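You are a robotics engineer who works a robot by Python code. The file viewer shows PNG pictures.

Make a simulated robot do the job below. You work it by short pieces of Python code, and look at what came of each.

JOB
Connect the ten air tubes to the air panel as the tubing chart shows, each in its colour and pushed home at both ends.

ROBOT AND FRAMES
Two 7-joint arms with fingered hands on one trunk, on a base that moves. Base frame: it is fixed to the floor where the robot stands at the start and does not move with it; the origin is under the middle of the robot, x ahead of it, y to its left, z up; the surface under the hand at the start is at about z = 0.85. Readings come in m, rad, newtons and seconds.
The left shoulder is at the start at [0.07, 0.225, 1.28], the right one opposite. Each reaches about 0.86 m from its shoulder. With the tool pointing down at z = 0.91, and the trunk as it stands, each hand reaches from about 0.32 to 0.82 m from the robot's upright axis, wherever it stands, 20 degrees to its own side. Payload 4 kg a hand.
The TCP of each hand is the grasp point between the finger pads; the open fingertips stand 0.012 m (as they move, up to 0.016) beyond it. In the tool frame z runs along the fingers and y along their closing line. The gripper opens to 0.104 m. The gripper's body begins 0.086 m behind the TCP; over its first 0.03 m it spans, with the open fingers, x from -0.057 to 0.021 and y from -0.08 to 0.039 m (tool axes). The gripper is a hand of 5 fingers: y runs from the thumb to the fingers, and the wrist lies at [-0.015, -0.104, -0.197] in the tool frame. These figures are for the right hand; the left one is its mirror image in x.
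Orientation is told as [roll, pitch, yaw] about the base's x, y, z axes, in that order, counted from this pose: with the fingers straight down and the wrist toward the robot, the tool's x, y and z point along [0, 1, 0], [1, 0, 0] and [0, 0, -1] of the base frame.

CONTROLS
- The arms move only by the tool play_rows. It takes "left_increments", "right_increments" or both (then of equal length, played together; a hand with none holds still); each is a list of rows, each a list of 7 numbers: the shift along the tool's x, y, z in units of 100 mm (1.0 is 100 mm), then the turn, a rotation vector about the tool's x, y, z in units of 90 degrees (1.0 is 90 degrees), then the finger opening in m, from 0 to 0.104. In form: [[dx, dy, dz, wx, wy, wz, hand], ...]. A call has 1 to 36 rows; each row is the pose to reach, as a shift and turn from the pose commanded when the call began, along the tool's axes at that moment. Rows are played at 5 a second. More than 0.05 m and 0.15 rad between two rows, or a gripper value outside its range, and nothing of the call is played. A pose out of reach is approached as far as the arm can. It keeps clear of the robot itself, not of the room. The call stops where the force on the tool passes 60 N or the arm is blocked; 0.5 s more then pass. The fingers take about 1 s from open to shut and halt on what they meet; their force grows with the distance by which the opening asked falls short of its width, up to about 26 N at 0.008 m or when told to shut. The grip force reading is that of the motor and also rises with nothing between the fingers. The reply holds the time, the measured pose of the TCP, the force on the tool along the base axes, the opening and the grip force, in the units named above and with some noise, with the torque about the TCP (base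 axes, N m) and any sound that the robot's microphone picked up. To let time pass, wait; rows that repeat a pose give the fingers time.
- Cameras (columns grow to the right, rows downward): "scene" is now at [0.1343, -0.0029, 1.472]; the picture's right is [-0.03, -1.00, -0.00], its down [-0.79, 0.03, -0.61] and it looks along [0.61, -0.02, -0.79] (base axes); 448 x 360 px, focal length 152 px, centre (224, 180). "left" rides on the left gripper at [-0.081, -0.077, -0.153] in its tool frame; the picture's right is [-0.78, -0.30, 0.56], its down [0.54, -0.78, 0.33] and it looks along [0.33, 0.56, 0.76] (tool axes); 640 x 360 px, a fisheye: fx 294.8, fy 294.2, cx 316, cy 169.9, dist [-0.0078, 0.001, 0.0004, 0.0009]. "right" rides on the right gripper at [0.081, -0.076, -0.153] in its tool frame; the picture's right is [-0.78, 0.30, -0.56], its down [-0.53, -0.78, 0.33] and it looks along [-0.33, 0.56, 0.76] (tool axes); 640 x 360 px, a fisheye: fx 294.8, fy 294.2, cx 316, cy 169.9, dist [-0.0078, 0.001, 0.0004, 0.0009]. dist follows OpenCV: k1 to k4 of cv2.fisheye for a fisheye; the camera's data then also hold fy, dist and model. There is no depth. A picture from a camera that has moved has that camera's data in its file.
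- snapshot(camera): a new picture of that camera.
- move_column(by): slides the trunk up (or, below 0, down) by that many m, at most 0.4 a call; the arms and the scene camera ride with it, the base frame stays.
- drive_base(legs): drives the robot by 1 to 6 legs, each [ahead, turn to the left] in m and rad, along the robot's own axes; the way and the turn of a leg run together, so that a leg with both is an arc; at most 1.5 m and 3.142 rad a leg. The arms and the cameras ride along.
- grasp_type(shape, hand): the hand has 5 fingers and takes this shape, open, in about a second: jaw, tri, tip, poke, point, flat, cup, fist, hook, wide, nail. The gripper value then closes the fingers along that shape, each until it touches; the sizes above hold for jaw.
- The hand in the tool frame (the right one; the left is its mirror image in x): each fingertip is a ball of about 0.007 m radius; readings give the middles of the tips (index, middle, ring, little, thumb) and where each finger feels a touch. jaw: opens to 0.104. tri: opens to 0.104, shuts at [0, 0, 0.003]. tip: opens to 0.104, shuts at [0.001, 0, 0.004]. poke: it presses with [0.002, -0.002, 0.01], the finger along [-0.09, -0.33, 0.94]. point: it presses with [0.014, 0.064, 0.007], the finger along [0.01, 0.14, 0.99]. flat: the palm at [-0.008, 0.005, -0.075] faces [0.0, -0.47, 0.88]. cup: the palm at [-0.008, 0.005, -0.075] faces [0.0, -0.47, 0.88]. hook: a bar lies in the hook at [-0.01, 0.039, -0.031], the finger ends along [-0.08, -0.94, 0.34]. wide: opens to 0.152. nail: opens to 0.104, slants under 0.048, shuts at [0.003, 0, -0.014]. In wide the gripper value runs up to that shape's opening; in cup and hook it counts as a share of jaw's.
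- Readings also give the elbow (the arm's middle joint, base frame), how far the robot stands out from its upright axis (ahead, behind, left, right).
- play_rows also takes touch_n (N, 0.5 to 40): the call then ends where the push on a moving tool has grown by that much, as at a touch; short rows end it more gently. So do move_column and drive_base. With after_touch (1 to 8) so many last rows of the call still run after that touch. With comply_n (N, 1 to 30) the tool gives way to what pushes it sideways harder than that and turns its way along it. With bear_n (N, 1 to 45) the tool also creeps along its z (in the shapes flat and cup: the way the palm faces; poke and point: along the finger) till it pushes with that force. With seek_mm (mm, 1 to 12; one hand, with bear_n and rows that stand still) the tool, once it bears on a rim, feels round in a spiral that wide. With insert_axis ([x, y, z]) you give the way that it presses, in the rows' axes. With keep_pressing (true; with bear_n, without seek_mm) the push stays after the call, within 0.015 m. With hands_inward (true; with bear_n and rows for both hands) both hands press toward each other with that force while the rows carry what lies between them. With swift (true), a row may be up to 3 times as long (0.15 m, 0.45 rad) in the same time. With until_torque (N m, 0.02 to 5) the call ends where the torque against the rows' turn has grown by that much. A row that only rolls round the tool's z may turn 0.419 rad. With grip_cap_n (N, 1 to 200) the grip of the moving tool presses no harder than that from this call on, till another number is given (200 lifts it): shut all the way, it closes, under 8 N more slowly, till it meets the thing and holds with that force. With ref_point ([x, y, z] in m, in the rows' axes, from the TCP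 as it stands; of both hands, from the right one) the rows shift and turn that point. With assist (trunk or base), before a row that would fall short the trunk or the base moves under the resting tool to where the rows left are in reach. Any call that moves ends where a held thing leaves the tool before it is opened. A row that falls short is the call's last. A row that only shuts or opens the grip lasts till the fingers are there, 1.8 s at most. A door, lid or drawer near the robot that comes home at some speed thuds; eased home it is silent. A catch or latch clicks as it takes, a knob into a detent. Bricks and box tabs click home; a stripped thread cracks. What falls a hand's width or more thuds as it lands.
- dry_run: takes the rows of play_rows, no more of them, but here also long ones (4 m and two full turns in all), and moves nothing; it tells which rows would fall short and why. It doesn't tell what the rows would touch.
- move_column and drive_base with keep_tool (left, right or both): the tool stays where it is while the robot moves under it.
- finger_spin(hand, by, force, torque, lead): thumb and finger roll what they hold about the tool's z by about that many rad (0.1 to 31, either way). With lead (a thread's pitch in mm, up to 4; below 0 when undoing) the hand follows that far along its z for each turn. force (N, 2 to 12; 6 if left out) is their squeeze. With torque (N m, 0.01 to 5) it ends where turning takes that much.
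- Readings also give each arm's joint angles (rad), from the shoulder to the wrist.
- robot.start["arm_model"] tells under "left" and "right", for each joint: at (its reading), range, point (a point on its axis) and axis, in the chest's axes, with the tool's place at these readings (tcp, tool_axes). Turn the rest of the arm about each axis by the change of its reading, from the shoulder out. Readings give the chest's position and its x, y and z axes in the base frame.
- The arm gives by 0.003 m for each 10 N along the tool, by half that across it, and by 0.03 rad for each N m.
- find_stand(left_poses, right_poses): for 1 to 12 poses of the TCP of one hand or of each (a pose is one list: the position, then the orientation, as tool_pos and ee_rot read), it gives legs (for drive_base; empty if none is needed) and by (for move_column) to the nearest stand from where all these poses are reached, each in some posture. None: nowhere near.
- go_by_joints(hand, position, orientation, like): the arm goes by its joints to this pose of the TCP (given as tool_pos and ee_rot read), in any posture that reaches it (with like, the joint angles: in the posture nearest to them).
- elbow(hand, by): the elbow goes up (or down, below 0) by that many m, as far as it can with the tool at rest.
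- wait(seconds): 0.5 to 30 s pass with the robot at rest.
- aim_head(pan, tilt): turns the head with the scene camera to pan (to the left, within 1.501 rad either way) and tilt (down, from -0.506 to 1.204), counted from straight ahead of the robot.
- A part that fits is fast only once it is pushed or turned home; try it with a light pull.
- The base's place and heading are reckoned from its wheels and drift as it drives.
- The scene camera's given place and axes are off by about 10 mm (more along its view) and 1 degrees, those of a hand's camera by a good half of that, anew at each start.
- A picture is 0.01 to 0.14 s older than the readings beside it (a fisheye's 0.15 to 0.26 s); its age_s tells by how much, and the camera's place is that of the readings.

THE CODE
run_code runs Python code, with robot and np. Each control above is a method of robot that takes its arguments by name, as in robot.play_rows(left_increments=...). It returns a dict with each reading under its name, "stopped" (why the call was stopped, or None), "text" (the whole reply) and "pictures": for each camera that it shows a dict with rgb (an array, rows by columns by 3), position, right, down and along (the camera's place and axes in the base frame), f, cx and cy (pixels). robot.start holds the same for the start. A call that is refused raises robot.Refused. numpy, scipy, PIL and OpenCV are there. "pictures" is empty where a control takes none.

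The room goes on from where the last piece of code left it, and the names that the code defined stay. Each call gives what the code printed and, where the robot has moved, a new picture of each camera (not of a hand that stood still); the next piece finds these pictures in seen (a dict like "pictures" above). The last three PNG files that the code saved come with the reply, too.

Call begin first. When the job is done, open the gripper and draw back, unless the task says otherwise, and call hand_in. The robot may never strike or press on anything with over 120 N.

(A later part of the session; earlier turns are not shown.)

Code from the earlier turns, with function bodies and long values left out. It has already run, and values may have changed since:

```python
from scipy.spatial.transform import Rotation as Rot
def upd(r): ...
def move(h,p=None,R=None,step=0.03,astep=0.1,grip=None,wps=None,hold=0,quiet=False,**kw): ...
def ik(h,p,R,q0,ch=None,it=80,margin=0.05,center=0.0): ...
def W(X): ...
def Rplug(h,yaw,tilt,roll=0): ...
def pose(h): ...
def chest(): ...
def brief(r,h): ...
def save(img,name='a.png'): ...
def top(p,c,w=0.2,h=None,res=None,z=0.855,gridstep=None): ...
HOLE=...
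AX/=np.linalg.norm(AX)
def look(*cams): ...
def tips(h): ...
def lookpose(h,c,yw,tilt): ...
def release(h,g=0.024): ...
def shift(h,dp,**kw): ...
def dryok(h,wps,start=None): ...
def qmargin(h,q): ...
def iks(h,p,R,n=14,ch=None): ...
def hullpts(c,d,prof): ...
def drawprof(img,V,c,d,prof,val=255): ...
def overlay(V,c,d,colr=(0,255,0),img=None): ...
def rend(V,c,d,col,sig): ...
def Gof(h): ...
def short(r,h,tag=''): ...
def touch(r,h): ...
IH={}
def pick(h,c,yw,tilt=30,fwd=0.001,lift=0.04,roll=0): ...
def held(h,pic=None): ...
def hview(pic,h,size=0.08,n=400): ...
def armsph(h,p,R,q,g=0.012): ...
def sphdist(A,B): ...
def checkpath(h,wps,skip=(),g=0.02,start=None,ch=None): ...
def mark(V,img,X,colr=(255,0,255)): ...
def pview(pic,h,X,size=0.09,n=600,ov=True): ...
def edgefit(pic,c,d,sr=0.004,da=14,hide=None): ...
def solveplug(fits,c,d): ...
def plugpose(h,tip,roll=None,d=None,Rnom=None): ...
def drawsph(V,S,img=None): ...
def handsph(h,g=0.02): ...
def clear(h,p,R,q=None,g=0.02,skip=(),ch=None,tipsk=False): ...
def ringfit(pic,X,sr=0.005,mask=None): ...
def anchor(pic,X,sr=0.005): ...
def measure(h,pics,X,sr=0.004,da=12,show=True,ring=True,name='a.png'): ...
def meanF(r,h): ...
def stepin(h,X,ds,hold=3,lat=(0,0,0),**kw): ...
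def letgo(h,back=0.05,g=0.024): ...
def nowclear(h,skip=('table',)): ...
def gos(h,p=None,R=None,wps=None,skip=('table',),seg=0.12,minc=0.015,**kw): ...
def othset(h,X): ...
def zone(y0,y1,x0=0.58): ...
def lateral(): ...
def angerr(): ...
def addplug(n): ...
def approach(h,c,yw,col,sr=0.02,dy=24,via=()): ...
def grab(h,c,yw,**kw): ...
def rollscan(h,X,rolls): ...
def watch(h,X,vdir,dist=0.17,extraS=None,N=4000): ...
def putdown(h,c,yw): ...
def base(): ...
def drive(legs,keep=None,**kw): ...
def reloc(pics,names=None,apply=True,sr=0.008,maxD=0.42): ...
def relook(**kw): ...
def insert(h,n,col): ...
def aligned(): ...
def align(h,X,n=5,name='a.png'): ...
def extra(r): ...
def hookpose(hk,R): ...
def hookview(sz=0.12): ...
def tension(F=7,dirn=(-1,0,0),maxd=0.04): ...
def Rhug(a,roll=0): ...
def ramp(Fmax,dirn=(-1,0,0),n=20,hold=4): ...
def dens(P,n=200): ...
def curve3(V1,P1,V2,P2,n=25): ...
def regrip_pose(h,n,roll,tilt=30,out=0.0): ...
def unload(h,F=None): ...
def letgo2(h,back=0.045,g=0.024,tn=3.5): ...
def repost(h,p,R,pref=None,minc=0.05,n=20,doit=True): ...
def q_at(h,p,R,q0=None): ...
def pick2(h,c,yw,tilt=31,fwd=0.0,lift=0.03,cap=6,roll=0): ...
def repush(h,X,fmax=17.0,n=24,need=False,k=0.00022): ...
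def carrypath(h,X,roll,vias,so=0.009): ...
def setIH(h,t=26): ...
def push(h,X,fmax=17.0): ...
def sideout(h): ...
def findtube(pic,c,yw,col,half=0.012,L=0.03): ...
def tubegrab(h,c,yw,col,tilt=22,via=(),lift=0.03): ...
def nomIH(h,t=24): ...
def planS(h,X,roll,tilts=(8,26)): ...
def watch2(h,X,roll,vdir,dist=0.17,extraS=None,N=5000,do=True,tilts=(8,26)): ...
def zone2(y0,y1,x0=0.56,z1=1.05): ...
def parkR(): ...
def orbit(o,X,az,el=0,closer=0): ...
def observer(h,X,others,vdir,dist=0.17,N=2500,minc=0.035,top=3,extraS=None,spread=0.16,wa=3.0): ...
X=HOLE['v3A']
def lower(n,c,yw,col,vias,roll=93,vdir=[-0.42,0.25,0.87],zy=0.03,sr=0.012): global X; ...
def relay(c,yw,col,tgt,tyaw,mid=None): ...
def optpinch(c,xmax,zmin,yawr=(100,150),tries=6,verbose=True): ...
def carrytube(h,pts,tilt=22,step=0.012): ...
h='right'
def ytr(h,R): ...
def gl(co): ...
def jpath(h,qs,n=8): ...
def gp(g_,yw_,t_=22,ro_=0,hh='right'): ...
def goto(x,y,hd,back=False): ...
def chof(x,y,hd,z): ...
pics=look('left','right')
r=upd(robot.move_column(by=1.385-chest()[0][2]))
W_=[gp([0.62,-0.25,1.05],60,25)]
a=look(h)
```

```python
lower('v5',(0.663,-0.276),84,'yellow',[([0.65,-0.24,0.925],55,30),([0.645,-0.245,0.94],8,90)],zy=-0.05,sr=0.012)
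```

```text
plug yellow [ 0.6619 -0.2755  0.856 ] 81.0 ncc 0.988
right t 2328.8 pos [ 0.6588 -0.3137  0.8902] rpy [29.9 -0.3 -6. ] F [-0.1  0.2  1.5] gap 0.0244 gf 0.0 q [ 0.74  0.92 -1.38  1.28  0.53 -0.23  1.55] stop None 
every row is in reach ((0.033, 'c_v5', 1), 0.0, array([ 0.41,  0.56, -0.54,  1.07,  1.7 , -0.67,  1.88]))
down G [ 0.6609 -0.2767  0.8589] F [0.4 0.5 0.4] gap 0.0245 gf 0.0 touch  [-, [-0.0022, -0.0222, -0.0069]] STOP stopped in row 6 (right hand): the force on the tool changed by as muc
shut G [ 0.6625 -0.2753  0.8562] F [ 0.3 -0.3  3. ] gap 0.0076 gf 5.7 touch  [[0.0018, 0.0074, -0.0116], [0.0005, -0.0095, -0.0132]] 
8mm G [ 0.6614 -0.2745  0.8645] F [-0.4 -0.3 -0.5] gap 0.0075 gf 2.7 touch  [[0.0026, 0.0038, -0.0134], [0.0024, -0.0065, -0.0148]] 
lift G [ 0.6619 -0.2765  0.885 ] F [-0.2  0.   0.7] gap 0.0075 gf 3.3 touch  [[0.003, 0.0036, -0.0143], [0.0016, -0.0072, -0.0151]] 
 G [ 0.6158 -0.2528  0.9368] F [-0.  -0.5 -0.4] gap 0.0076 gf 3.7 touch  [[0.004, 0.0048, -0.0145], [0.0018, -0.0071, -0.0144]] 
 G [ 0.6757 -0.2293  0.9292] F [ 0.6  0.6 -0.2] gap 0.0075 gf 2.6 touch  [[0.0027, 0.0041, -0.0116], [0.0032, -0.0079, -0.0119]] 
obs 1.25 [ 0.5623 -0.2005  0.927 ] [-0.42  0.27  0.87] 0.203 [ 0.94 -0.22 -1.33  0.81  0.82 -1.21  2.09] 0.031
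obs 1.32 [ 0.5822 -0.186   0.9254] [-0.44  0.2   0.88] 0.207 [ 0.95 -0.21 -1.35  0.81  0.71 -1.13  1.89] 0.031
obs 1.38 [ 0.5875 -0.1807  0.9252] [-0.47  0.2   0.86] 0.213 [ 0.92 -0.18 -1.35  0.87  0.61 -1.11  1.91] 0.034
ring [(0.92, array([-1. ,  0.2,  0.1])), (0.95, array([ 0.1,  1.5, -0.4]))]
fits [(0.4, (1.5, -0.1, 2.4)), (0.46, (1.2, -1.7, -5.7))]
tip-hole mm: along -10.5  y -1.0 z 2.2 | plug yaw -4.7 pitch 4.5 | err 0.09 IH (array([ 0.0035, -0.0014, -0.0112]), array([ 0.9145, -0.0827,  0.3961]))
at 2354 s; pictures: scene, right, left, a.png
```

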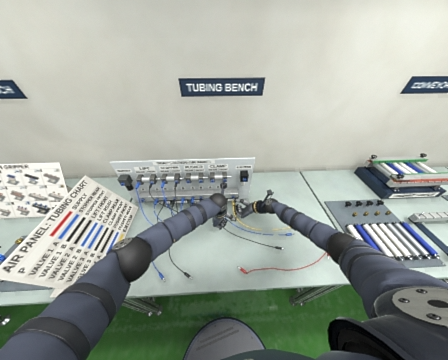

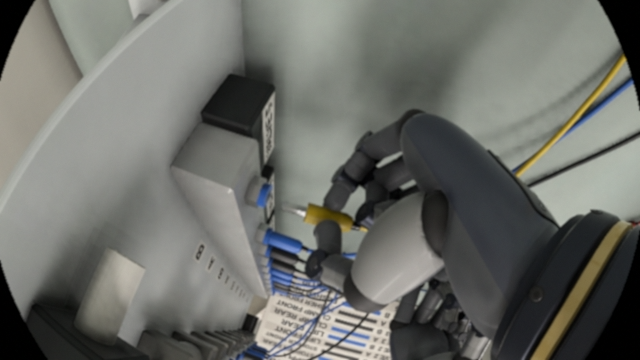

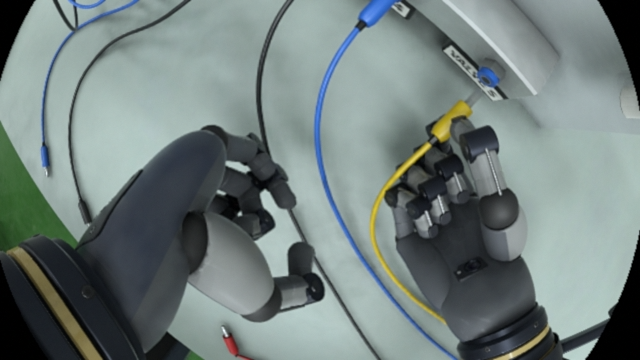

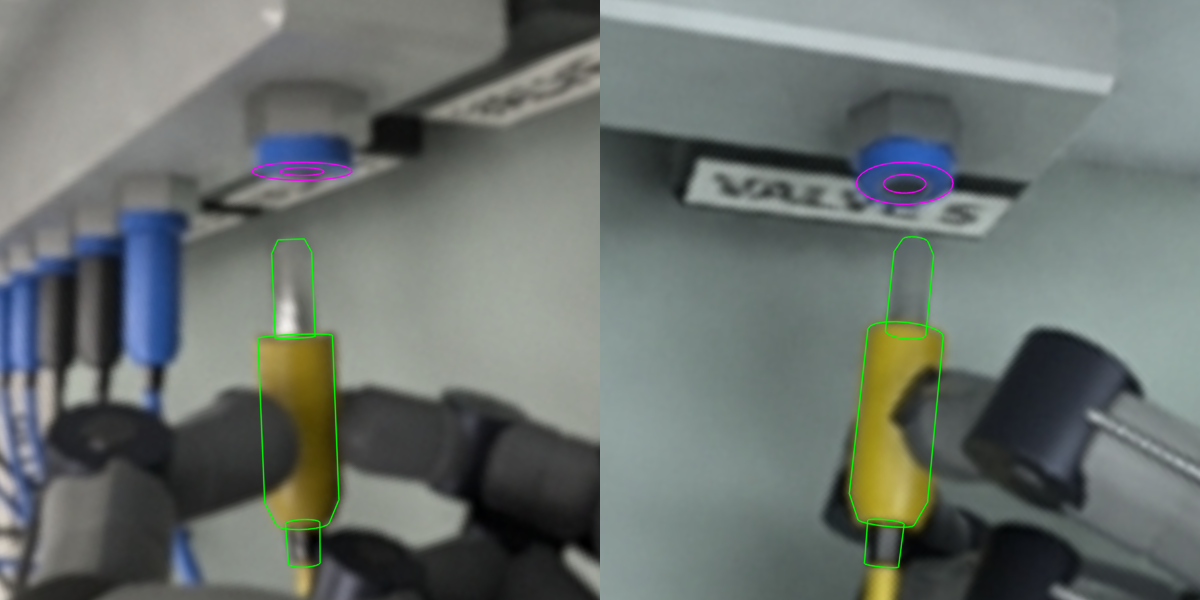

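```python
print(insert(h,'v5','yellow') and sideout(h))
```

```text
ring [(0.92, array([-1.7, -0.2, -0.7])), (0.96, array([ 0.1,  1.5, -0.4]))]
fits [(0.44, (-0.5, 0.6, 0.0)), (0.4, (-0.2, 0.7, 0.6))]
tip-hole mm: along -6.0  y -0.0 z 0.3 | plug yaw 0.7 pitch -0.4 | err 0.03 IH (array([ 0.0028, -0.0018, -0.0108]), array([ 0.9101, -0.0751,  0.4076]))
1.2:0.1 1.8:-0.1 1.9:0.4 3.5:1.4 4.9:2.1 in  [[0.0006, 0.0036, -0.0109], [0.0024, -0.0071, -0.0107]]
2.1:1.1(1.0) 3.6:3.1(2.2) 4.0:4.3(2.0) 5.9:3.0(1.3) 6.3:3.4(0.5) 6.6:5.6(0.3) 7.0:7.2(0.5) 8.8:7.6(1.0) 10.3:8.5(0.8) 11.6:9.0(0.9) 12.0:11.8(1.6) 12.7:9.4(1.3)[heard: snap] 13.2:9.5(0.4) 14.6:11.0(0.6) 14.7:13.0(0.6) 15.0:15.9(0.9) 15.1:17.0(1.7) F [-17.   -1.1   1.1] gf 25.9 None  [[0.001, 0.0036, -0.0091], [0.0017, -0.0063, -0.01]]
HOME v5
[-1.7054  1.2203 -3.6   ]
letgo G [ 0.6813 -0.2762  0.9308] F [ 0.1  0.2 -0.6] gap 0.0246 gf 0.0 touch None 
 G [ 0.6407 -0.3158  0.9606] F [ 0.4  0.1 -0.1] gap 0.0246 gf 0.0 touch None 
True
at 2390 s; pictures: scene, right, a.png, b.png
```

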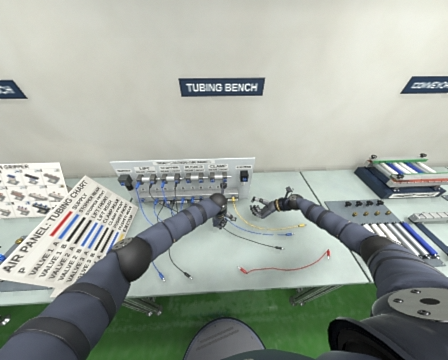

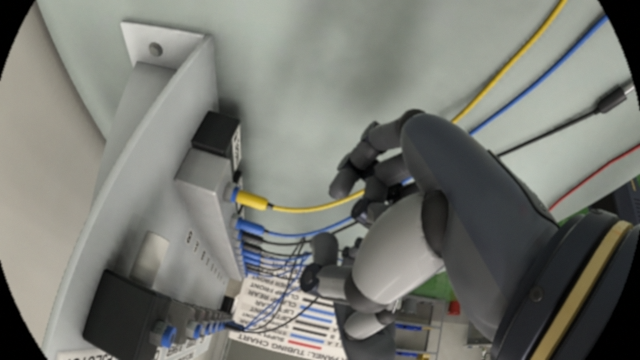

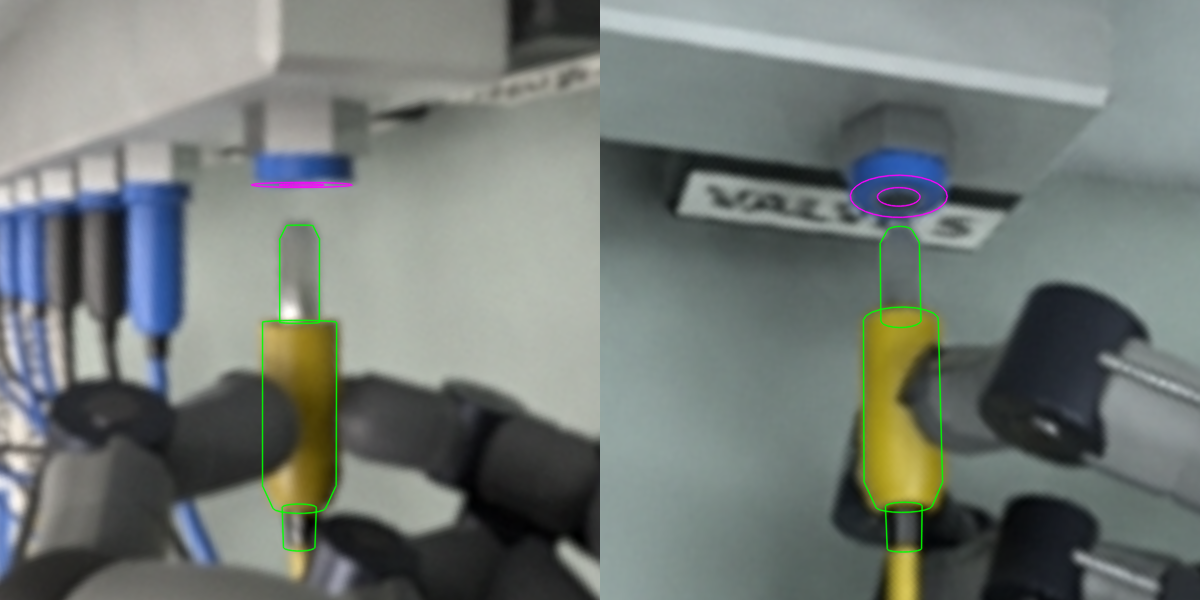

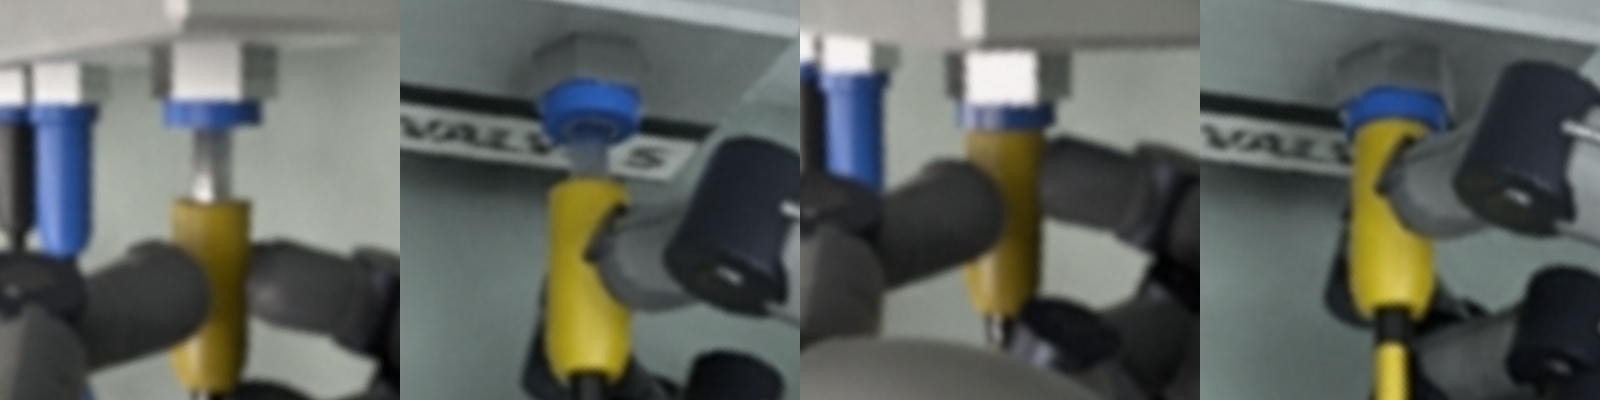

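```python
pl,Rl=pose('left'); r=gos('left',wps=[(pl+[-0.02,0.0,0.06],Rl),(np.array([0.48,-0.10,1.18]),Rplug('left',-55,30,25))],seg=0.3,touch_n=4); brief(r,'left')
pr,Rr_=pose('right'); r=gos('right',wps=[(pr+[-0.02,-0.05,0.06],Rr_),gp([0.55,-0.50,1.15],80,22,10)],seg=0.3); brief(r,'right')
pics=look('left','right'); save(top(pics[0],[0.55,-0.25],1.0,0.6,0.001,gridstep=0.05),'c.png')
```

```text
left t 2402.8 pos [ 0.4813 -0.1007  1.1798] rpy [-29.9  24.9  35.3] F [ 0.4  0.8 -0.1] gap 0.0243 gf 0.1 q [ 1.35  0.39 -1.38  1.94  1.04 -1.43  2.16] stop None 
right t 2410.0 pos [ 0.5477 -0.4975  1.1366] rpy [ 22.3   9.8 -10. ] F [-0.2 -0.9  0.6] gap 0.0246 gf 0.0 q [ 0.3   1.84 -0.72  1.9   1.7  -0.51  0.74] stop None 
at 2410 s; pictures: scene, right, left, c.png
```

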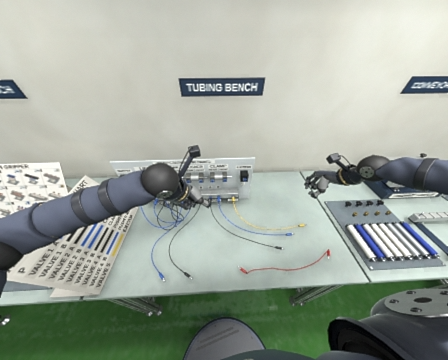

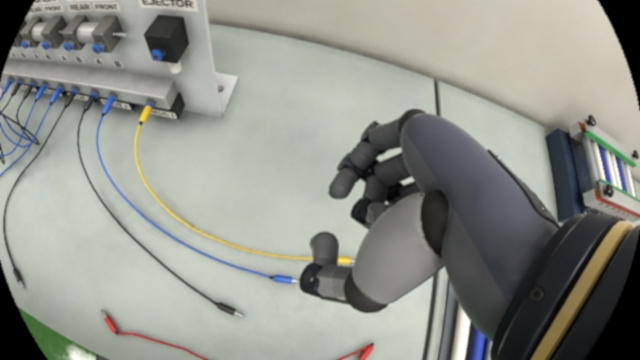

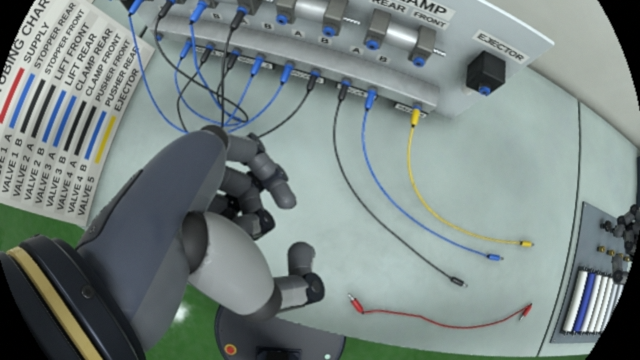

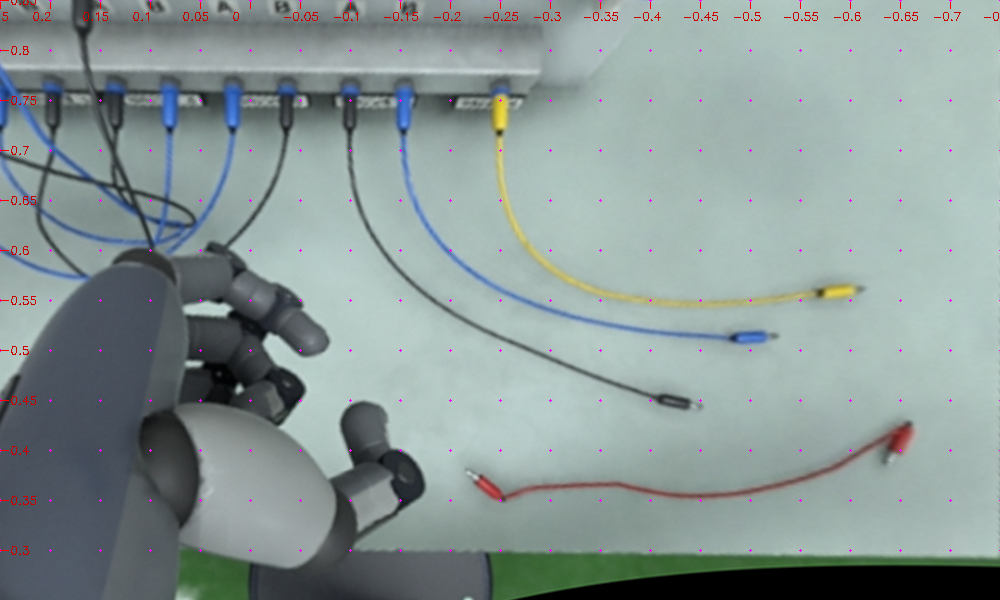

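```python
def pathq(h,W_,ch,q0):
    q,e=ik(h,*W_[0],q0,ch=ch,it=60,center=0.06); out=[(q,e)]
    for (pa,Ra),(pb,Rb) in zip(W_[:-1],W_[1:]):
        rv=Rot.from_matrix(Ra.T@Rb).as_rotvec(); n=max(1,int(np.ceil(max(np.linalg.norm(pb-pa)/0.08,np.linalg.norm(rv)/0.35))))
        for i in range(1,n+1):
            q,e=ik(h,pa+(pb-pa)*i/n,Ra@Rot.from_rotvec(rv*i/n).as_matrix(),q,ch=ch,it=20,center=0.04); out.append((q,e))
    return out
def standscan(h,W_,xs,ys,hds,zs,q0=None,ntop=6):
    q0=np.array([1.0,0.3,-1.2,1.5,1.0,-1.0,1.5]) if q0 is None else q0; res=[]
    for x in xs:
     for y in ys:
      for hd in hds:
       for z in zs:
        o=pathq(h,W_,chof(x,y,hd,z),q0)
        if max(e for q,e in o)>0.002: continue
        Q=np.array([q for q,e in o]); m=min(min(qmargin(h,q) for q in Q),(-Q[:,5]).min()-0.1,Q[:,3].min()-0.3)
        res.append((m,(x,y,hd,z),Q))
    res.sort(key=lambda t:-t[0])
    for m,b,Q in res[:ntop]: print(round(m,2),b,Q[0].round(2),Q[-1].round(2))
    return res
def upplan(h,n,c,yw,roll,vias):
    nomIH(h,28); c=np.array([c[0],c[1],0.856]); X_=HOLE[n]; Rg=Rplug(h,yw,32)
    return [lookpose(h,c,yw,30),(c-Rg@Gof(h),Rg)]+carrypath(h,X_,roll,vias,so=0.012)+[plugpose(h,X_+0.016*AX,roll)]
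h='left'; nomIH(h,28)
for n_ in ['ejector','clampF','clampR','pushF','pushR']: print(n_,end=' '); rollscan(h,HOLE[n_],[-10,0,10,20,30,40])
W_=upplan(h,'ejector',(0.558,-0.587),-85,30,[([0.58,-0.53,0.97],-70,5),([0.62,-0.37,1.05],-25,20)])
import time; t0=time.time(); res=standscan(h,W_,[0,0.06,0.12],[-0.3,-0.4,-0.5],[-30,-15,0],[1.38,1.44]); print(time.time()-t0)
```

```text
ejector [(-10, (0.024, 'c_ejector', 15)), (0, (0.024, 'c_ejector', 15)), (10, (0.024, 'c_ejector', 15)), (20, (0.024, 'c_ejector', 15)), (30, (0.025, 'c_ejector', 15)), (40, (0.026, 'c_ejector', 15))]
clampF [(-10, (0.024, 'c_clampF', 15)), (0, (0.024, 'c_clampF', 15)), (10, (0.02, 'c_clampR', 3)), (20, (0.016, 'c_clampR', 3)), (30, (0.015, 'c_clampR', 3)), (40, (0.015, 'c_clampR', 3))]
clampR [(-10, (0.024, 'c_clampR', 15)), (0, (0.022, 'c_pushF', 3)), (10, (0.017, 'c_pushF', 3)), (20, (0.014, 'c_pushF', 3)), (30, (0.013, 'c_pushF', 3)), (40, (0.013, 'c_pushF', 3))]
pushF [(-10, (0.022, 'c_clampR', 15)), (0, (0.024, 'c_pushF', 15)), (10, (0.02, 'c_pushR', 3)), (20, (0.016, 'c_pushR', 3)), (30, (0.015, 'c_pushR', 3)), (40, (0.015, 'c_pushR', 3))]
pushR [(-10, (0.022, 'p_stopF', 8)), (0, (0.014, 'p_stopF', 3)), (10, (0.006, 'p_stopF', 3)), (20, (-0.002, 'p_stopF', 3)), (30, (-0.006, 'p_stopF', 3)), (40, (-0.006, 'p_stopF', 3))]
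0.43 (0, -0.5, -30, 1.44) [ 0.12  0.68 -0.76  1.57 -0.17 -0.67  1.89] [ 0.12  0.6   0.24  1.62  0.28 -1.54  2.14]
0.36 (0.06, -0.5, 0, 1.44) [ 0.37  0.25 -1.08  1.35 -0.07 -0.65  1.51] [ 0.51  0.14 -0.22  1.43 -0.   -1.55  2.01]
0.36 (0, -0.5, -15, 1.44) [ 0.34  0.44 -0.93  1.38 -0.04 -0.63  1.62] [ 0.46  0.37 -0.04  1.42  0.11 -1.53  2.04]
0.34 (0, -0.4, -15, 1.44) [ 0.45  0.19 -0.98  1.18 -0.14 -0.69  1.67] [ 0.53  0.13 -0.06  1.37 -0.12 -1.56  2.09]
0.34 (0, -0.5, -30, 1.38) [ 0.18  0.81 -0.82  1.78 -0.06 -0.81  1.91] [ 0.13  0.82  0.14  1.71  0.49 -1.64  2.3 ]
0.34 (0.06, -0.5, -15, 1.44) [ 0.21  0.48 -0.94  1.55 -0.19 -0.71  1.72] [ 0.28  0.34  0.04  1.68  0.08 -1.62  2.04]
8.79410696029663
at 2410 s; pictures: none, as the robot has not moved
```

```python
r=upd(robot.move_column(by=1.44-chest()[0][2])); r=goto(0.03,-0.47,-12); upd(robot.aim_head(pan=0.3,tilt=0.8))
brief(r,'left'); brief(r,'right'); print(base(),nowclear('left'),nowclear('right'))
W_=[(np.array([0.60,-0.36,1.12]),Rplug('left',-45,30,10))]; print(dryok(h,W_),checkpath(h,W_)); r=gos(h,wps=W_,seg=0.3)
relook(sr=0.015); relook(sr=0.006); print(base())
```

```text
base [  0.0348  -0.471  -11.5229   1.4395] None 
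left t 2421.7 pos [ 0.4877 -0.6324  1.2322] rpy [-29.6  25.1   9.8] F [-1.1 -0.8  0.3] gap 0.0243 gf 0.0 q [ 1.36  0.38 -1.39  1.94  1.04 -1.42  2.16] stop None 
right t 2421.7 pos [ 0.3741 -1.0205  1.1898] rpy [ 22.5   9.7 -35.8] F [-0.7 -0.   0.5] gap 0.0246 gf 0.1 q [ 0.3   1.84 -0.72  1.9   1.7  -0.52  0.74] stop None 
[  0.0346  -0.4712 -11.5286   1.4395] (0.298, 'panel', 32) (0.291, 'conv', 2)
(True, 'every row is in reach') ((0.108, 'cyl', 2), 0.0, array([ 0.84,  0.95, -1.18,  2.09,  0.45, -1.43,  2.31]))
reloc: too few 2
reloc: too few 2
[  0.0353  -0.4708 -11.5286   1.44  ]
at 2428 s; pictures: scene, right, left
```

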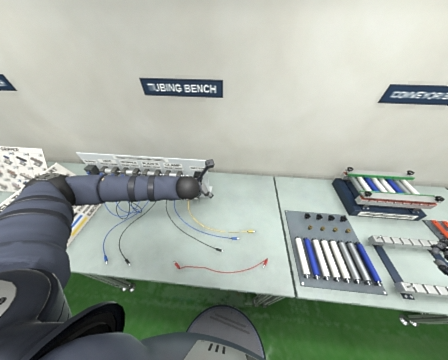

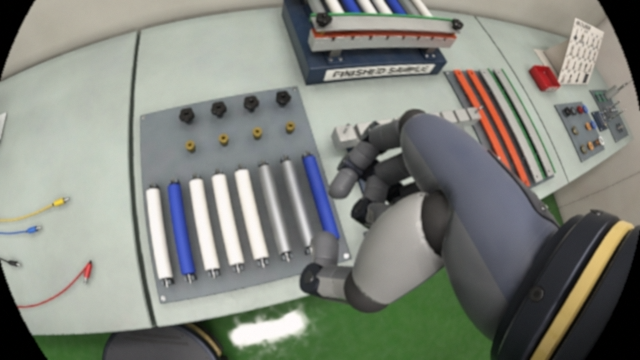

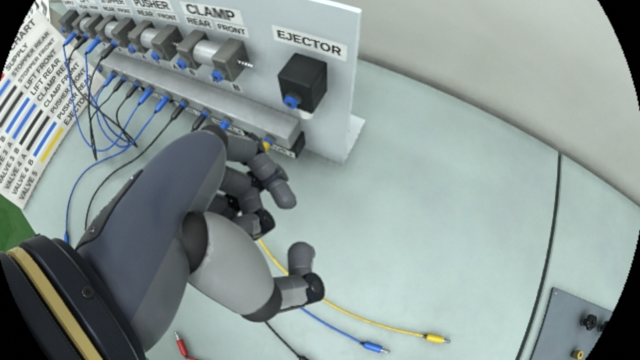

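```python
W_=[(np.array([0.59,-0.27,1.08]),Rplug('left',-35,40,10))]; print(dryok(h,W_),checkpath(h,W_)); r=gos(h,wps=W_,seg=0.3)
relook(sr=0.015); relook(sr=0.006); print(base())
```

```text
(True, 'every row is in reach') ((0.101, 'c_ejector', 2), 0.0, array([ 0.66,  1.18, -1.25,  2.12,  0.18, -1.19,  2.7 ]))
reloc: too few 2
reloc [0.0022 0.0068 0.0089] n 4 err px 0.13
[  0.0278  -0.4725 -12.0385   1.4408]
at 2430 s; pictures: scene, left
```

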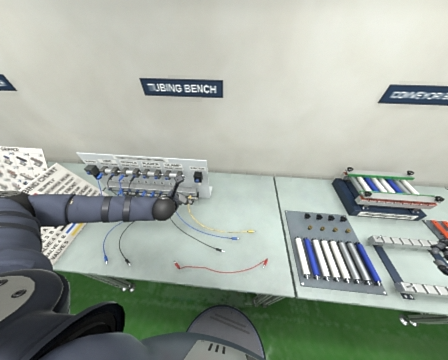

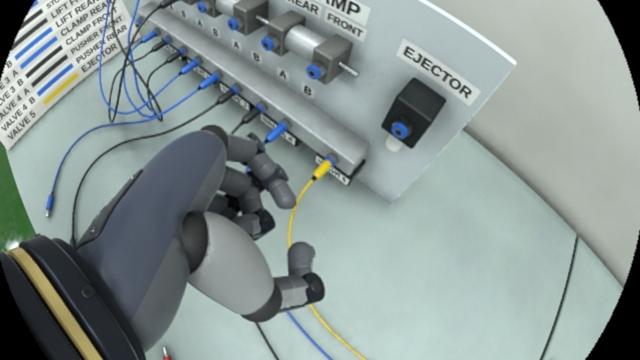

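```python
def upper(n,c,yw,col,vias,roll=30,vdir=[-0.1,-0.94,0.32],zy=(-0.3,0.25),sr=0.015,via=(),dy=24):
    global X
    h='left'; X=HOLE[n]
    c,yw=approach(h,c,yw,col,sr=sr,via=via,dy=dy); nomIH(h,28)
    W_=carrypath(h,X,roll,vias)+[plugpose(h,X+0.020*AX,roll)]; ok,t=dryok(h,W_); cp=checkpath(h,W_[:-1],('table',),g=0.006); print(t,cp)
    if not ok or cp[0][0]<0.012: return
    if not pick2(h,c,yw,tilt=32,cap=5): return
    setIH(h,28); W_=carrypath(h,X,roll,vias,so=0.012)
    r=gos(h,wps=W_[:-2],step=0.025,astep=0.12,seg=0.3); short(r,h)
    if r['stopped']: return
    r=move(h,wps=W_[-2:],step=0.008,touch_n=3,quiet=True); short(r,h)
    if r['stopped']: return
    if watch2(h,X,roll,vdir,0.17,extraS=zone2(zy[0],zy[1],0.54),tilts=(20,32),N=8000):
        measure(h,look(h,'right'),X,sr=0.005,da=15)
Wr=[gp([0.55,-0.85,1.18],80,22,10)]; print(dryok('right',Wr),checkpath('right',Wr)); gos('right',wps=Wr,seg=0.3)
upper('ejector',(0.558,-0.587),-85,'yellow',[([0.58,-0.54,0.97],-70,5),([0.62,-0.38,1.05],-25,20)],roll=30)
```

```text
(True, 'every row is in reach') ((0.209, 'conv2', 2), 0.0, array([ 0.79,  0.87, -0.69,  1.61,  1.18, -1.22,  0.59]))
plug yellow [ 0.5608 -0.5828  0.856 ] -83.9 ncc 0.983
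left t 2436.6 pos [ 0.5539 -0.5481  0.8901] rpy [-29.7   0.2   5.1] F [-0.5 -0.8 -0.1] gap 0.0243 gf 0.0 q [ 0.85  0.43 -1.8   1.39 -0.09 -0.76  2.4 ] stop None 
every row is in reach ((0.033, 'c_ejector', 1), 0.0, array([ 0.44,  0.54, -0.39,  1.62,  0.3 , -1.58,  2.37]))
down G [ 0.5614 -0.5831  0.8572] F [ 0.5 -0.3  0.6] gap 0.0245 gf 0.0 touch  [-, [0.0016, -0.0224, -0.0078]] STOP stopped in row 6 (left hand): the force on the tool changed by as much
shut G [ 0.563  -0.5843  0.8573] F [0.2 0.4 3.1] gap 0.0061 gf 5.0 touch  [[-0.0025, 0.0061, -0.0125], [-0.0009, -0.0089, -0.0129]] 
8mm G [ 0.5621 -0.5839  0.8653] F [0.  0.6 0.5] gap 0.0055 gf 3.3 touch  [[-0.0032, 0.0035, -0.0136], [-0.0024, -0.0071, -0.0129]] 
lift G [ 0.5621 -0.5842  0.8869] F [-0.   0.3  0. ] gap 0.0055 gf 3.3 touch  [[-0.0034, 0.0037, -0.0134], [-0.0019, -0.0065, -0.0135]] 
 G [ 0.5957 -0.3643  1.0523] F [ 0.5 -0.6 -0.7] gap 0.0052 gf 3.0 touch  [[-0.0027, 0.004, -0.0137], [-0.0022, -0.0072, -0.0134]] 
 G [ 0.6767 -0.2812  1.0615] F [0.1 0.3 0.5] gap 0.0057 gf 2.7 touch  [[-0.0038, 0.0044, -0.013], [-0.0025, -0.0085, -0.0127]] 
obs 2.03 [ 0.5799 -0.3407  1.0379] [-0.21 -0.91  0.35] 0.218 [ 0.75 -0.22 -0.84  0.79  1.16 -1.11  1.86] 0.053
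obs 2.03 [ 0.6259 -0.3766  1.0176] [-0.15 -0.94  0.3 ] 0.251 [ 0.72 -0.19 -0.79  0.79  1.   -0.93  1.86] 0.066
obs 2.04 [ 0.5613 -0.4046  1.032 ] [-0.15 -0.93  0.34] 0.248 [ 0.85 -0.19 -0.88  0.82  1.04 -1.49  2.21] 0.111
ring [(0.96, array([ 0.9,  1.8, -0.1])), (0.94, array([ 0.3, -0.2, -0.4]))]
fits [(0.56, (1.6, -1.3, -3.9)), (0.4, (-5.5, -3.7, -2.4))]
tip-hole mm: along -12.6  y -3.5 z -1.6 | plug yaw -4.4 pitch 0.2 | err 1.50 IH (array([ 0.0023, -0.001 , -0.0094]), array([-0.8623, -0.0669,  0.502 ]))
at 2461 s; pictures: scene, right, left, a.png
```

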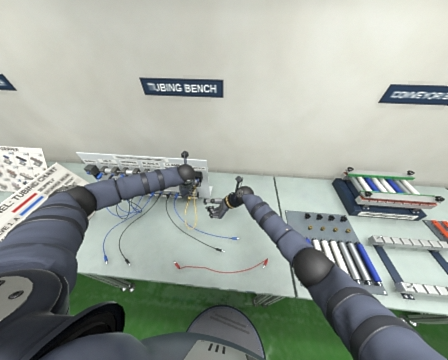

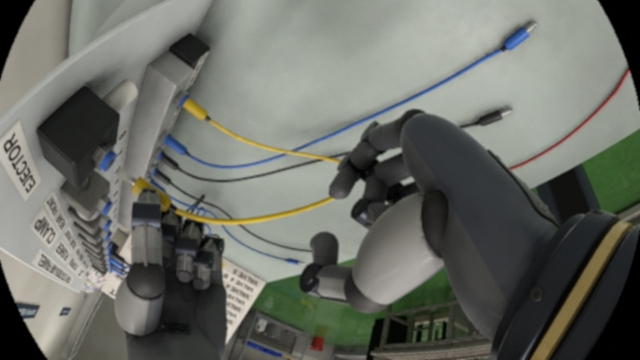

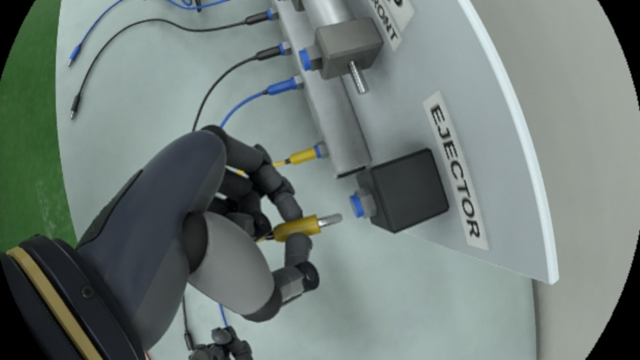

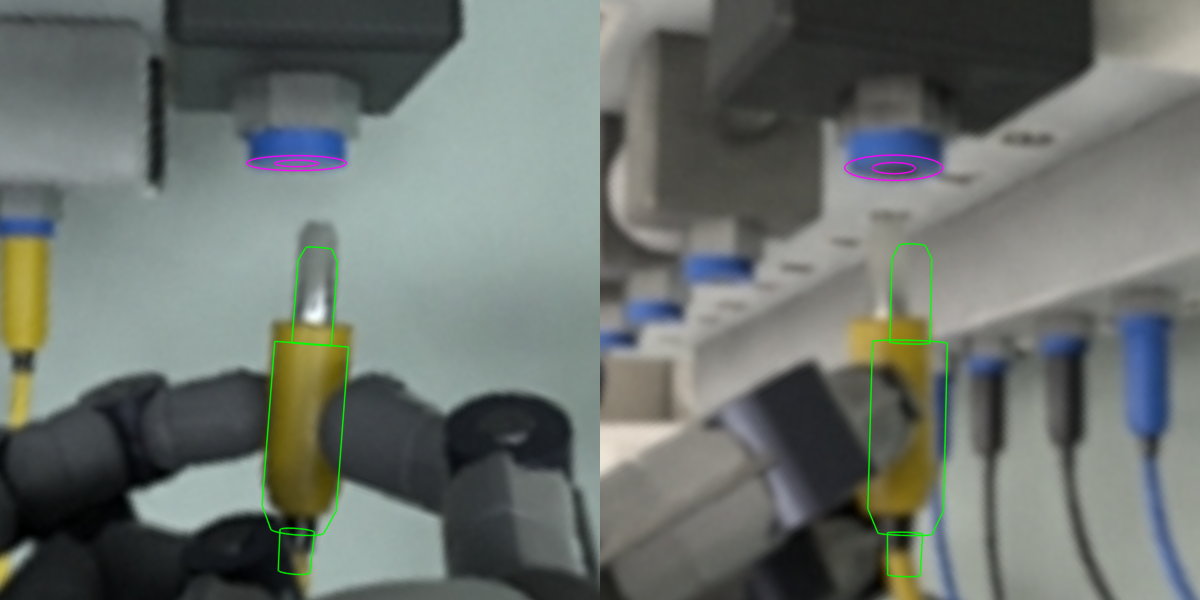

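```python
IH[h]=(np.array([-0.003,-0.0015,-0.0125]),np.array([-np.cos(np.radians(25)),-0.05,np.sin(np.radians(25))])); IH[h]=(IH[h][0],IH[h][1]/np.linalg.norm(IH[h][1]))
measure(h,look(h,'right'),X,sr=0.0025,da=8)
```

```text
ring [(0.97, array([ 1.1,  1.8, -0. ])), (0.94, array([ 0.1, -0.3, -0.7]))]
fits [(0.56, (-0.4, -2.4, -2.9)), (0.36, (0.3, -3.0, -2.0))]
tip-hole mm: along -9.6  y -3.2 z 2.7 | plug yaw -3.6 pitch 3.0 | err 0.20 IH (array([-0.0017, -0.0024, -0.0102]), array([-0.8852, -0.0783,  0.4586]))
at 2461 s; pictures: scene, a.png
```

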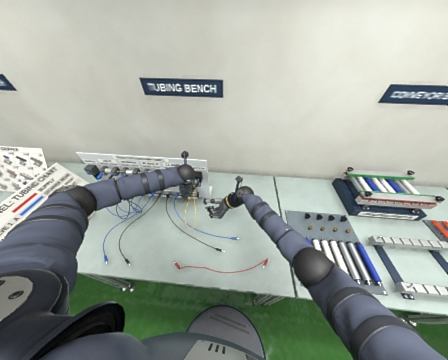

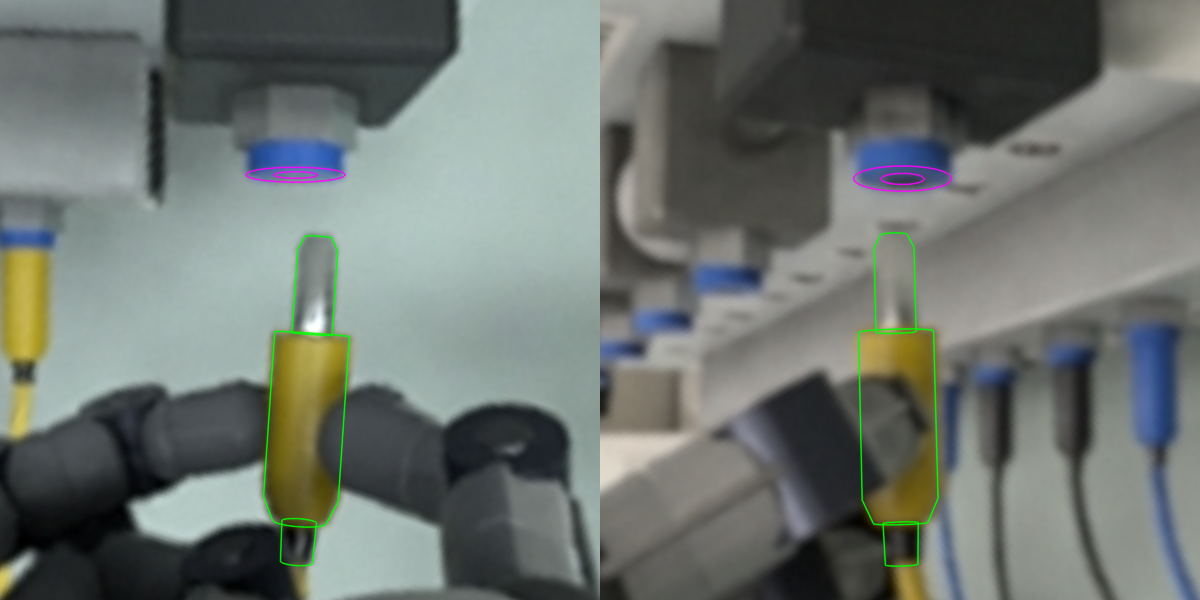

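```python
print(align(h,X))
```

```text
ring [(0.97, array([ 0.3, -0.4,  0.1])), (0.94, array([ 0.3, -0.4, -0.7]))]
fits [(0.58, (-0.3, 1.6, 0.6)), (0.37, (0.2, 1.6, 0.3))]
tip-hole mm: along -6.5  y 1.1 z -0.3 | plug yaw 0.7 pitch -0.3 | err 0.26 IH (array([-0.0025, -0.0016, -0.0115]), array([-0.888 , -0.0655,  0.4551]))
ring [(0.96, array([ 0.4, -0.1,  0.1])), (0.93, array([ 0.3, -0.4, -0.7]))]
fits [(0.57, (-1.2, -0.0, 0.3)), (0.39, (-0.6, -0.4, 0.0))]
tip-hole mm: along -4.4  y 0.6 z 0.2 | plug yaw 0.7 pitch -0.5 | err 0.26 IH (array([-0.0016, -0.0015, -0.0117]), array([-0.8873, -0.0614,  0.4572]))
True
at 2464 s; pictures: scene, left, a.png
```

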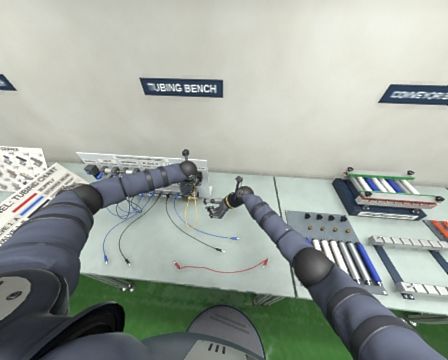

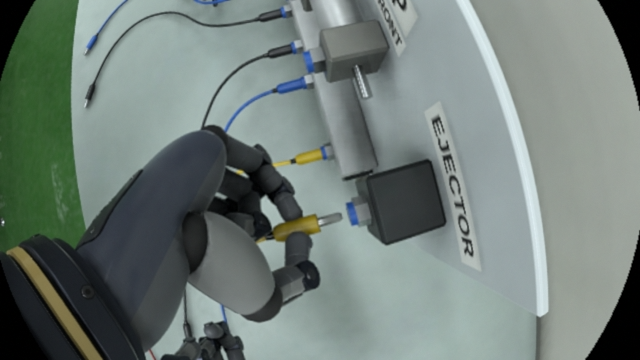

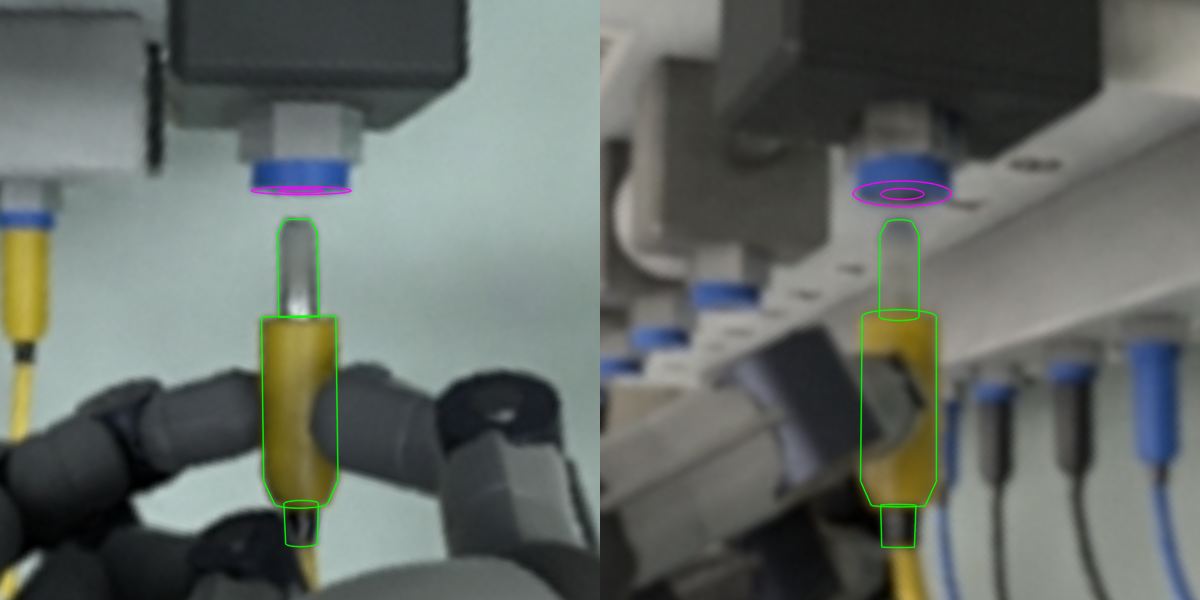

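```python
def topout(h,g=0.02):
    print(unload(h)); r=letgo2(h,0.05,g=g); return r['stopped'] is None
print(insert(h,'ejector','yellow') and topout(h))
```

```text
-1.9:0.0 0.2:-0.2 2.2:0.1 2.2:1.2 3.8:2.1 4.2:3.0 in  [[-0.0038, 0.0039, -0.0107], [-0.0037, -0.0084, -0.0108]]
0.1:3.8(1.3) 1.5:3.6(1.5) 1.8:4.0(1.0) 2.4:5.8(0.9) 3.1:6.7(0.2) 3.6:9.4(0.4) 5.8:9.5(0.2) 6.0:10.3(0.6) 6.3:11.2(0.1) 7.5:13.6(0.1) 10.3:11.8(0.4) 11.2:10.8(0.4)[heard: snap] 11.5:11.8(0.2) 11.5:14.4(0.3) 14.2:16.1(0.9) 14.5:15.7(0.8) 14.5:17.7(0.5) F [-17.7  -0.2   0.3] gf 25.8 None  [[-0.0016, 0.0041, -0.0091], [-0.003, -0.0059, -0.0109]]
HOME ejector
[-1.2611 -0.3025  0.47  ]
letgo G [ 0.6783 -0.2622  1.1014] F [ 0.1 -0.3 -0.7] gap 0.0209 gf 0.0 touch None 
True
at 2496 s; pictures: scene, left, b.png
```

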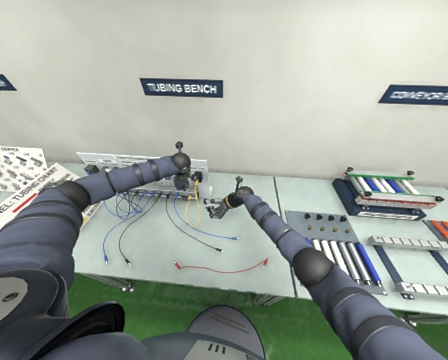

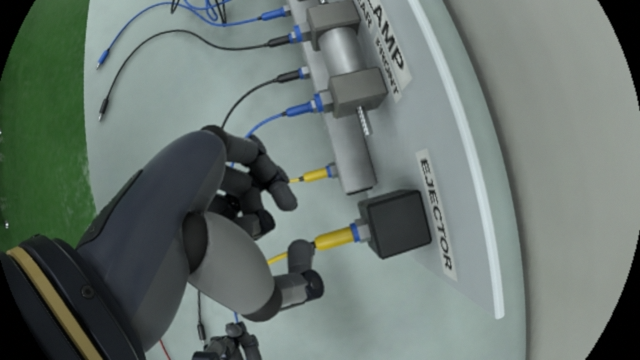

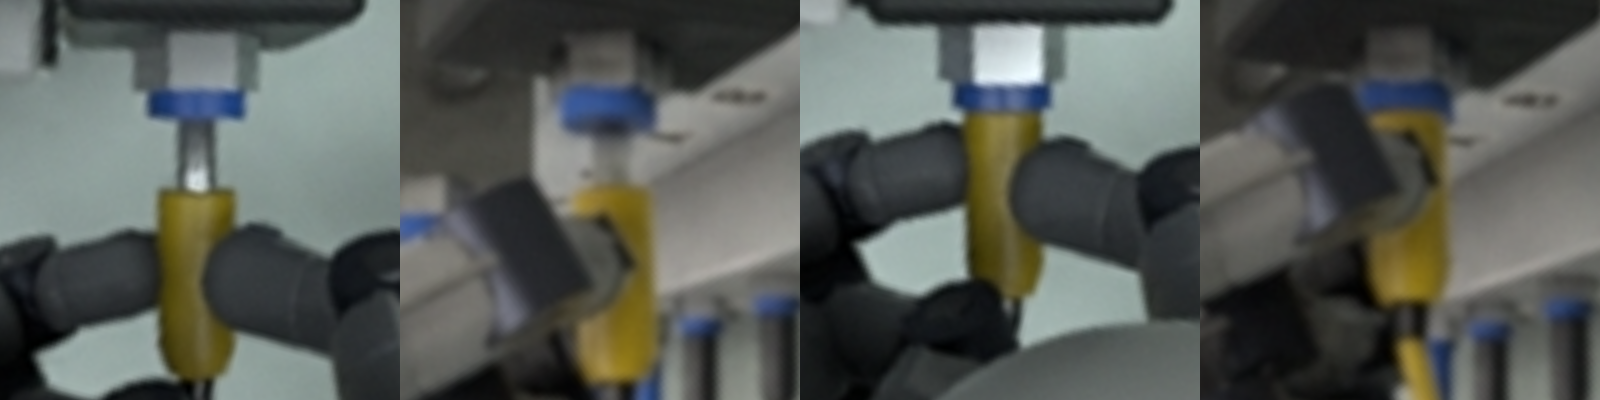

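```python
pr,Rr_=pose('right'); r=gos('right',wps=[(pr+[-0.02,-0.10,0.04],Rr_),gp([0.55,-0.78,1.16],80,22,10)],seg=0.3); brief(r,'right')
pl,Rl=pose('left'); r=gos('left',wps=[(pl+[-0.05,0.0,0.04],Rl),(np.array([0.50,-0.30,1.16]),Rplug('left',-55,30,20))],seg=0.3,touch_n=4); brief(r,'left')
pics=look('left','right'); save(top(pics[0],[0.55,-0.25],1.0,0.6,0.001,gridstep=0.05),'c.png')
V4Av=[([0.44,-0.38,0.97],-85,5),([0.50,-0.20,1.06],-45,20),([0.62,-0.08,1.065],-10,30)]
W_=upplan(h,'pushF',(0.448,-0.425),-102,30,V4Av)
res=standscan(h,W_,[0,0.06],[-0.15,-0.25,-0.35,-0.47],[-25,-12,0],[1.38,1.44])
V4Bv=[([0.47,-0.43,0.97],-80,5),([0.46,-0.20,1.07],-45,10),([0.60,-0.02,1.07],-10,0)]
W_=upplan(h,'pushR',(0.513,-0.50),-88,-3,V4Bv)
res=standscan(h,W_,[-0.05,0,0.06],[-0.15,-0.25,-0.35],[-25,-12,0],[1.44])
```

```text
right t 2502.4 pos [ 0.5469 -0.7755  1.1472] rpy [22.2  9.9 -9.9] F [0.4 0.1 0.6] gap 0.0246 gf 0.1 q [ 1.02  0.91 -1.12  1.73  1.16 -1.03  0.88] stop None 
left t 2511.9 pos [ 0.4993 -0.3008  1.1596] rpy [-29.8  20.1  35.1] F [-0.1 -0.5 -0.2] gap 0.0209 gf 0.0 q [ 0.92  1.43 -1.26  2.39  0.8  -1.1   2.19] stop None 
0.35 (0, -0.35, 0, 1.38) [ 0.48  0.46 -1.2   1.64  0.31 -0.66  1.2 ] [ 0.79  0.36 -0.38  1.2   0.3  -1.51  2.01]
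0.34 (0, -0.25, -12, 1.44) [ 0.36  0.32 -1.11  1.42  0.01 -0.61  1.42] [ 0.53  0.24 -0.06  1.35  0.   -1.53  2.02]
0.32 (0.06, -0.25, 0, 1.44) [ 0.34  0.18 -1.23  1.41 -0.03 -0.64  1.34] [ 0.51  0.05 -0.2   1.42 -0.09 -1.56  2.  ]
0.3 (0, -0.47, 0, 1.38) [ 0.48  0.76 -1.18  1.72  0.55 -0.47  1.04] [ 0.88  0.61 -0.53  1.03  0.6  -1.34  1.91]
0.29 (0, -0.35, -12, 1.44) [ 0.29  0.58 -1.07  1.58  0.09 -0.51  1.39] [ 0.5   0.53 -0.15  1.32  0.31 -1.44  2.04]
0.28 (0.06, -0.35, 0, 1.44) [ 0.3   0.44 -1.19  1.59  0.08 -0.56  1.28] [ 0.52  0.33 -0.24  1.41  0.18 -1.5   1.99]
0.28 (-0.05, -0.35, -12, 1.44) [ 0.47  0.24 -1.01  1.18 -0.01 -0.61  1.54] [ 0.67  0.37 -0.16  0.97 -0.39 -1.31  1.93]
0.25 (0, -0.35, 0, 1.44) [ 0.46  0.08 -1.13  1.15 -0.05 -0.62  1.48] [ 0.7   0.19 -0.28  1.01 -0.45 -1.34  1.91]
0.21 (-0.05, -0.25, -25, 1.44) [ 0.45  0.22 -0.93  1.15 -0.16 -0.7   1.74] [ 0.48  0.33  0.13  1.24 -0.55 -1.46  1.89]
0.17 (-0.05, -0.35, -25, 1.44) [ 0.31  0.47 -0.87  1.39 -0.09 -0.67  1.71] [ 0.38  0.57  0.1   1.21 -0.29 -1.38  1.91]
0.16 (0, -0.35, -12, 1.44) [ 0.36  0.28 -1.01  1.35 -0.13 -0.69  1.61] [ 0.48  0.37 -0.07  1.27 -0.41 -1.42  1.87]
0.14 (0, -0.25, -12, 1.44) [ 0.47  0.01 -1.07  1.07 -0.22 -0.7   1.69] [ 0.52  0.13 -0.05  1.26 -0.64 -1.48  1.89]
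at 2512 s; pictures: scene, right, left, c.png
```

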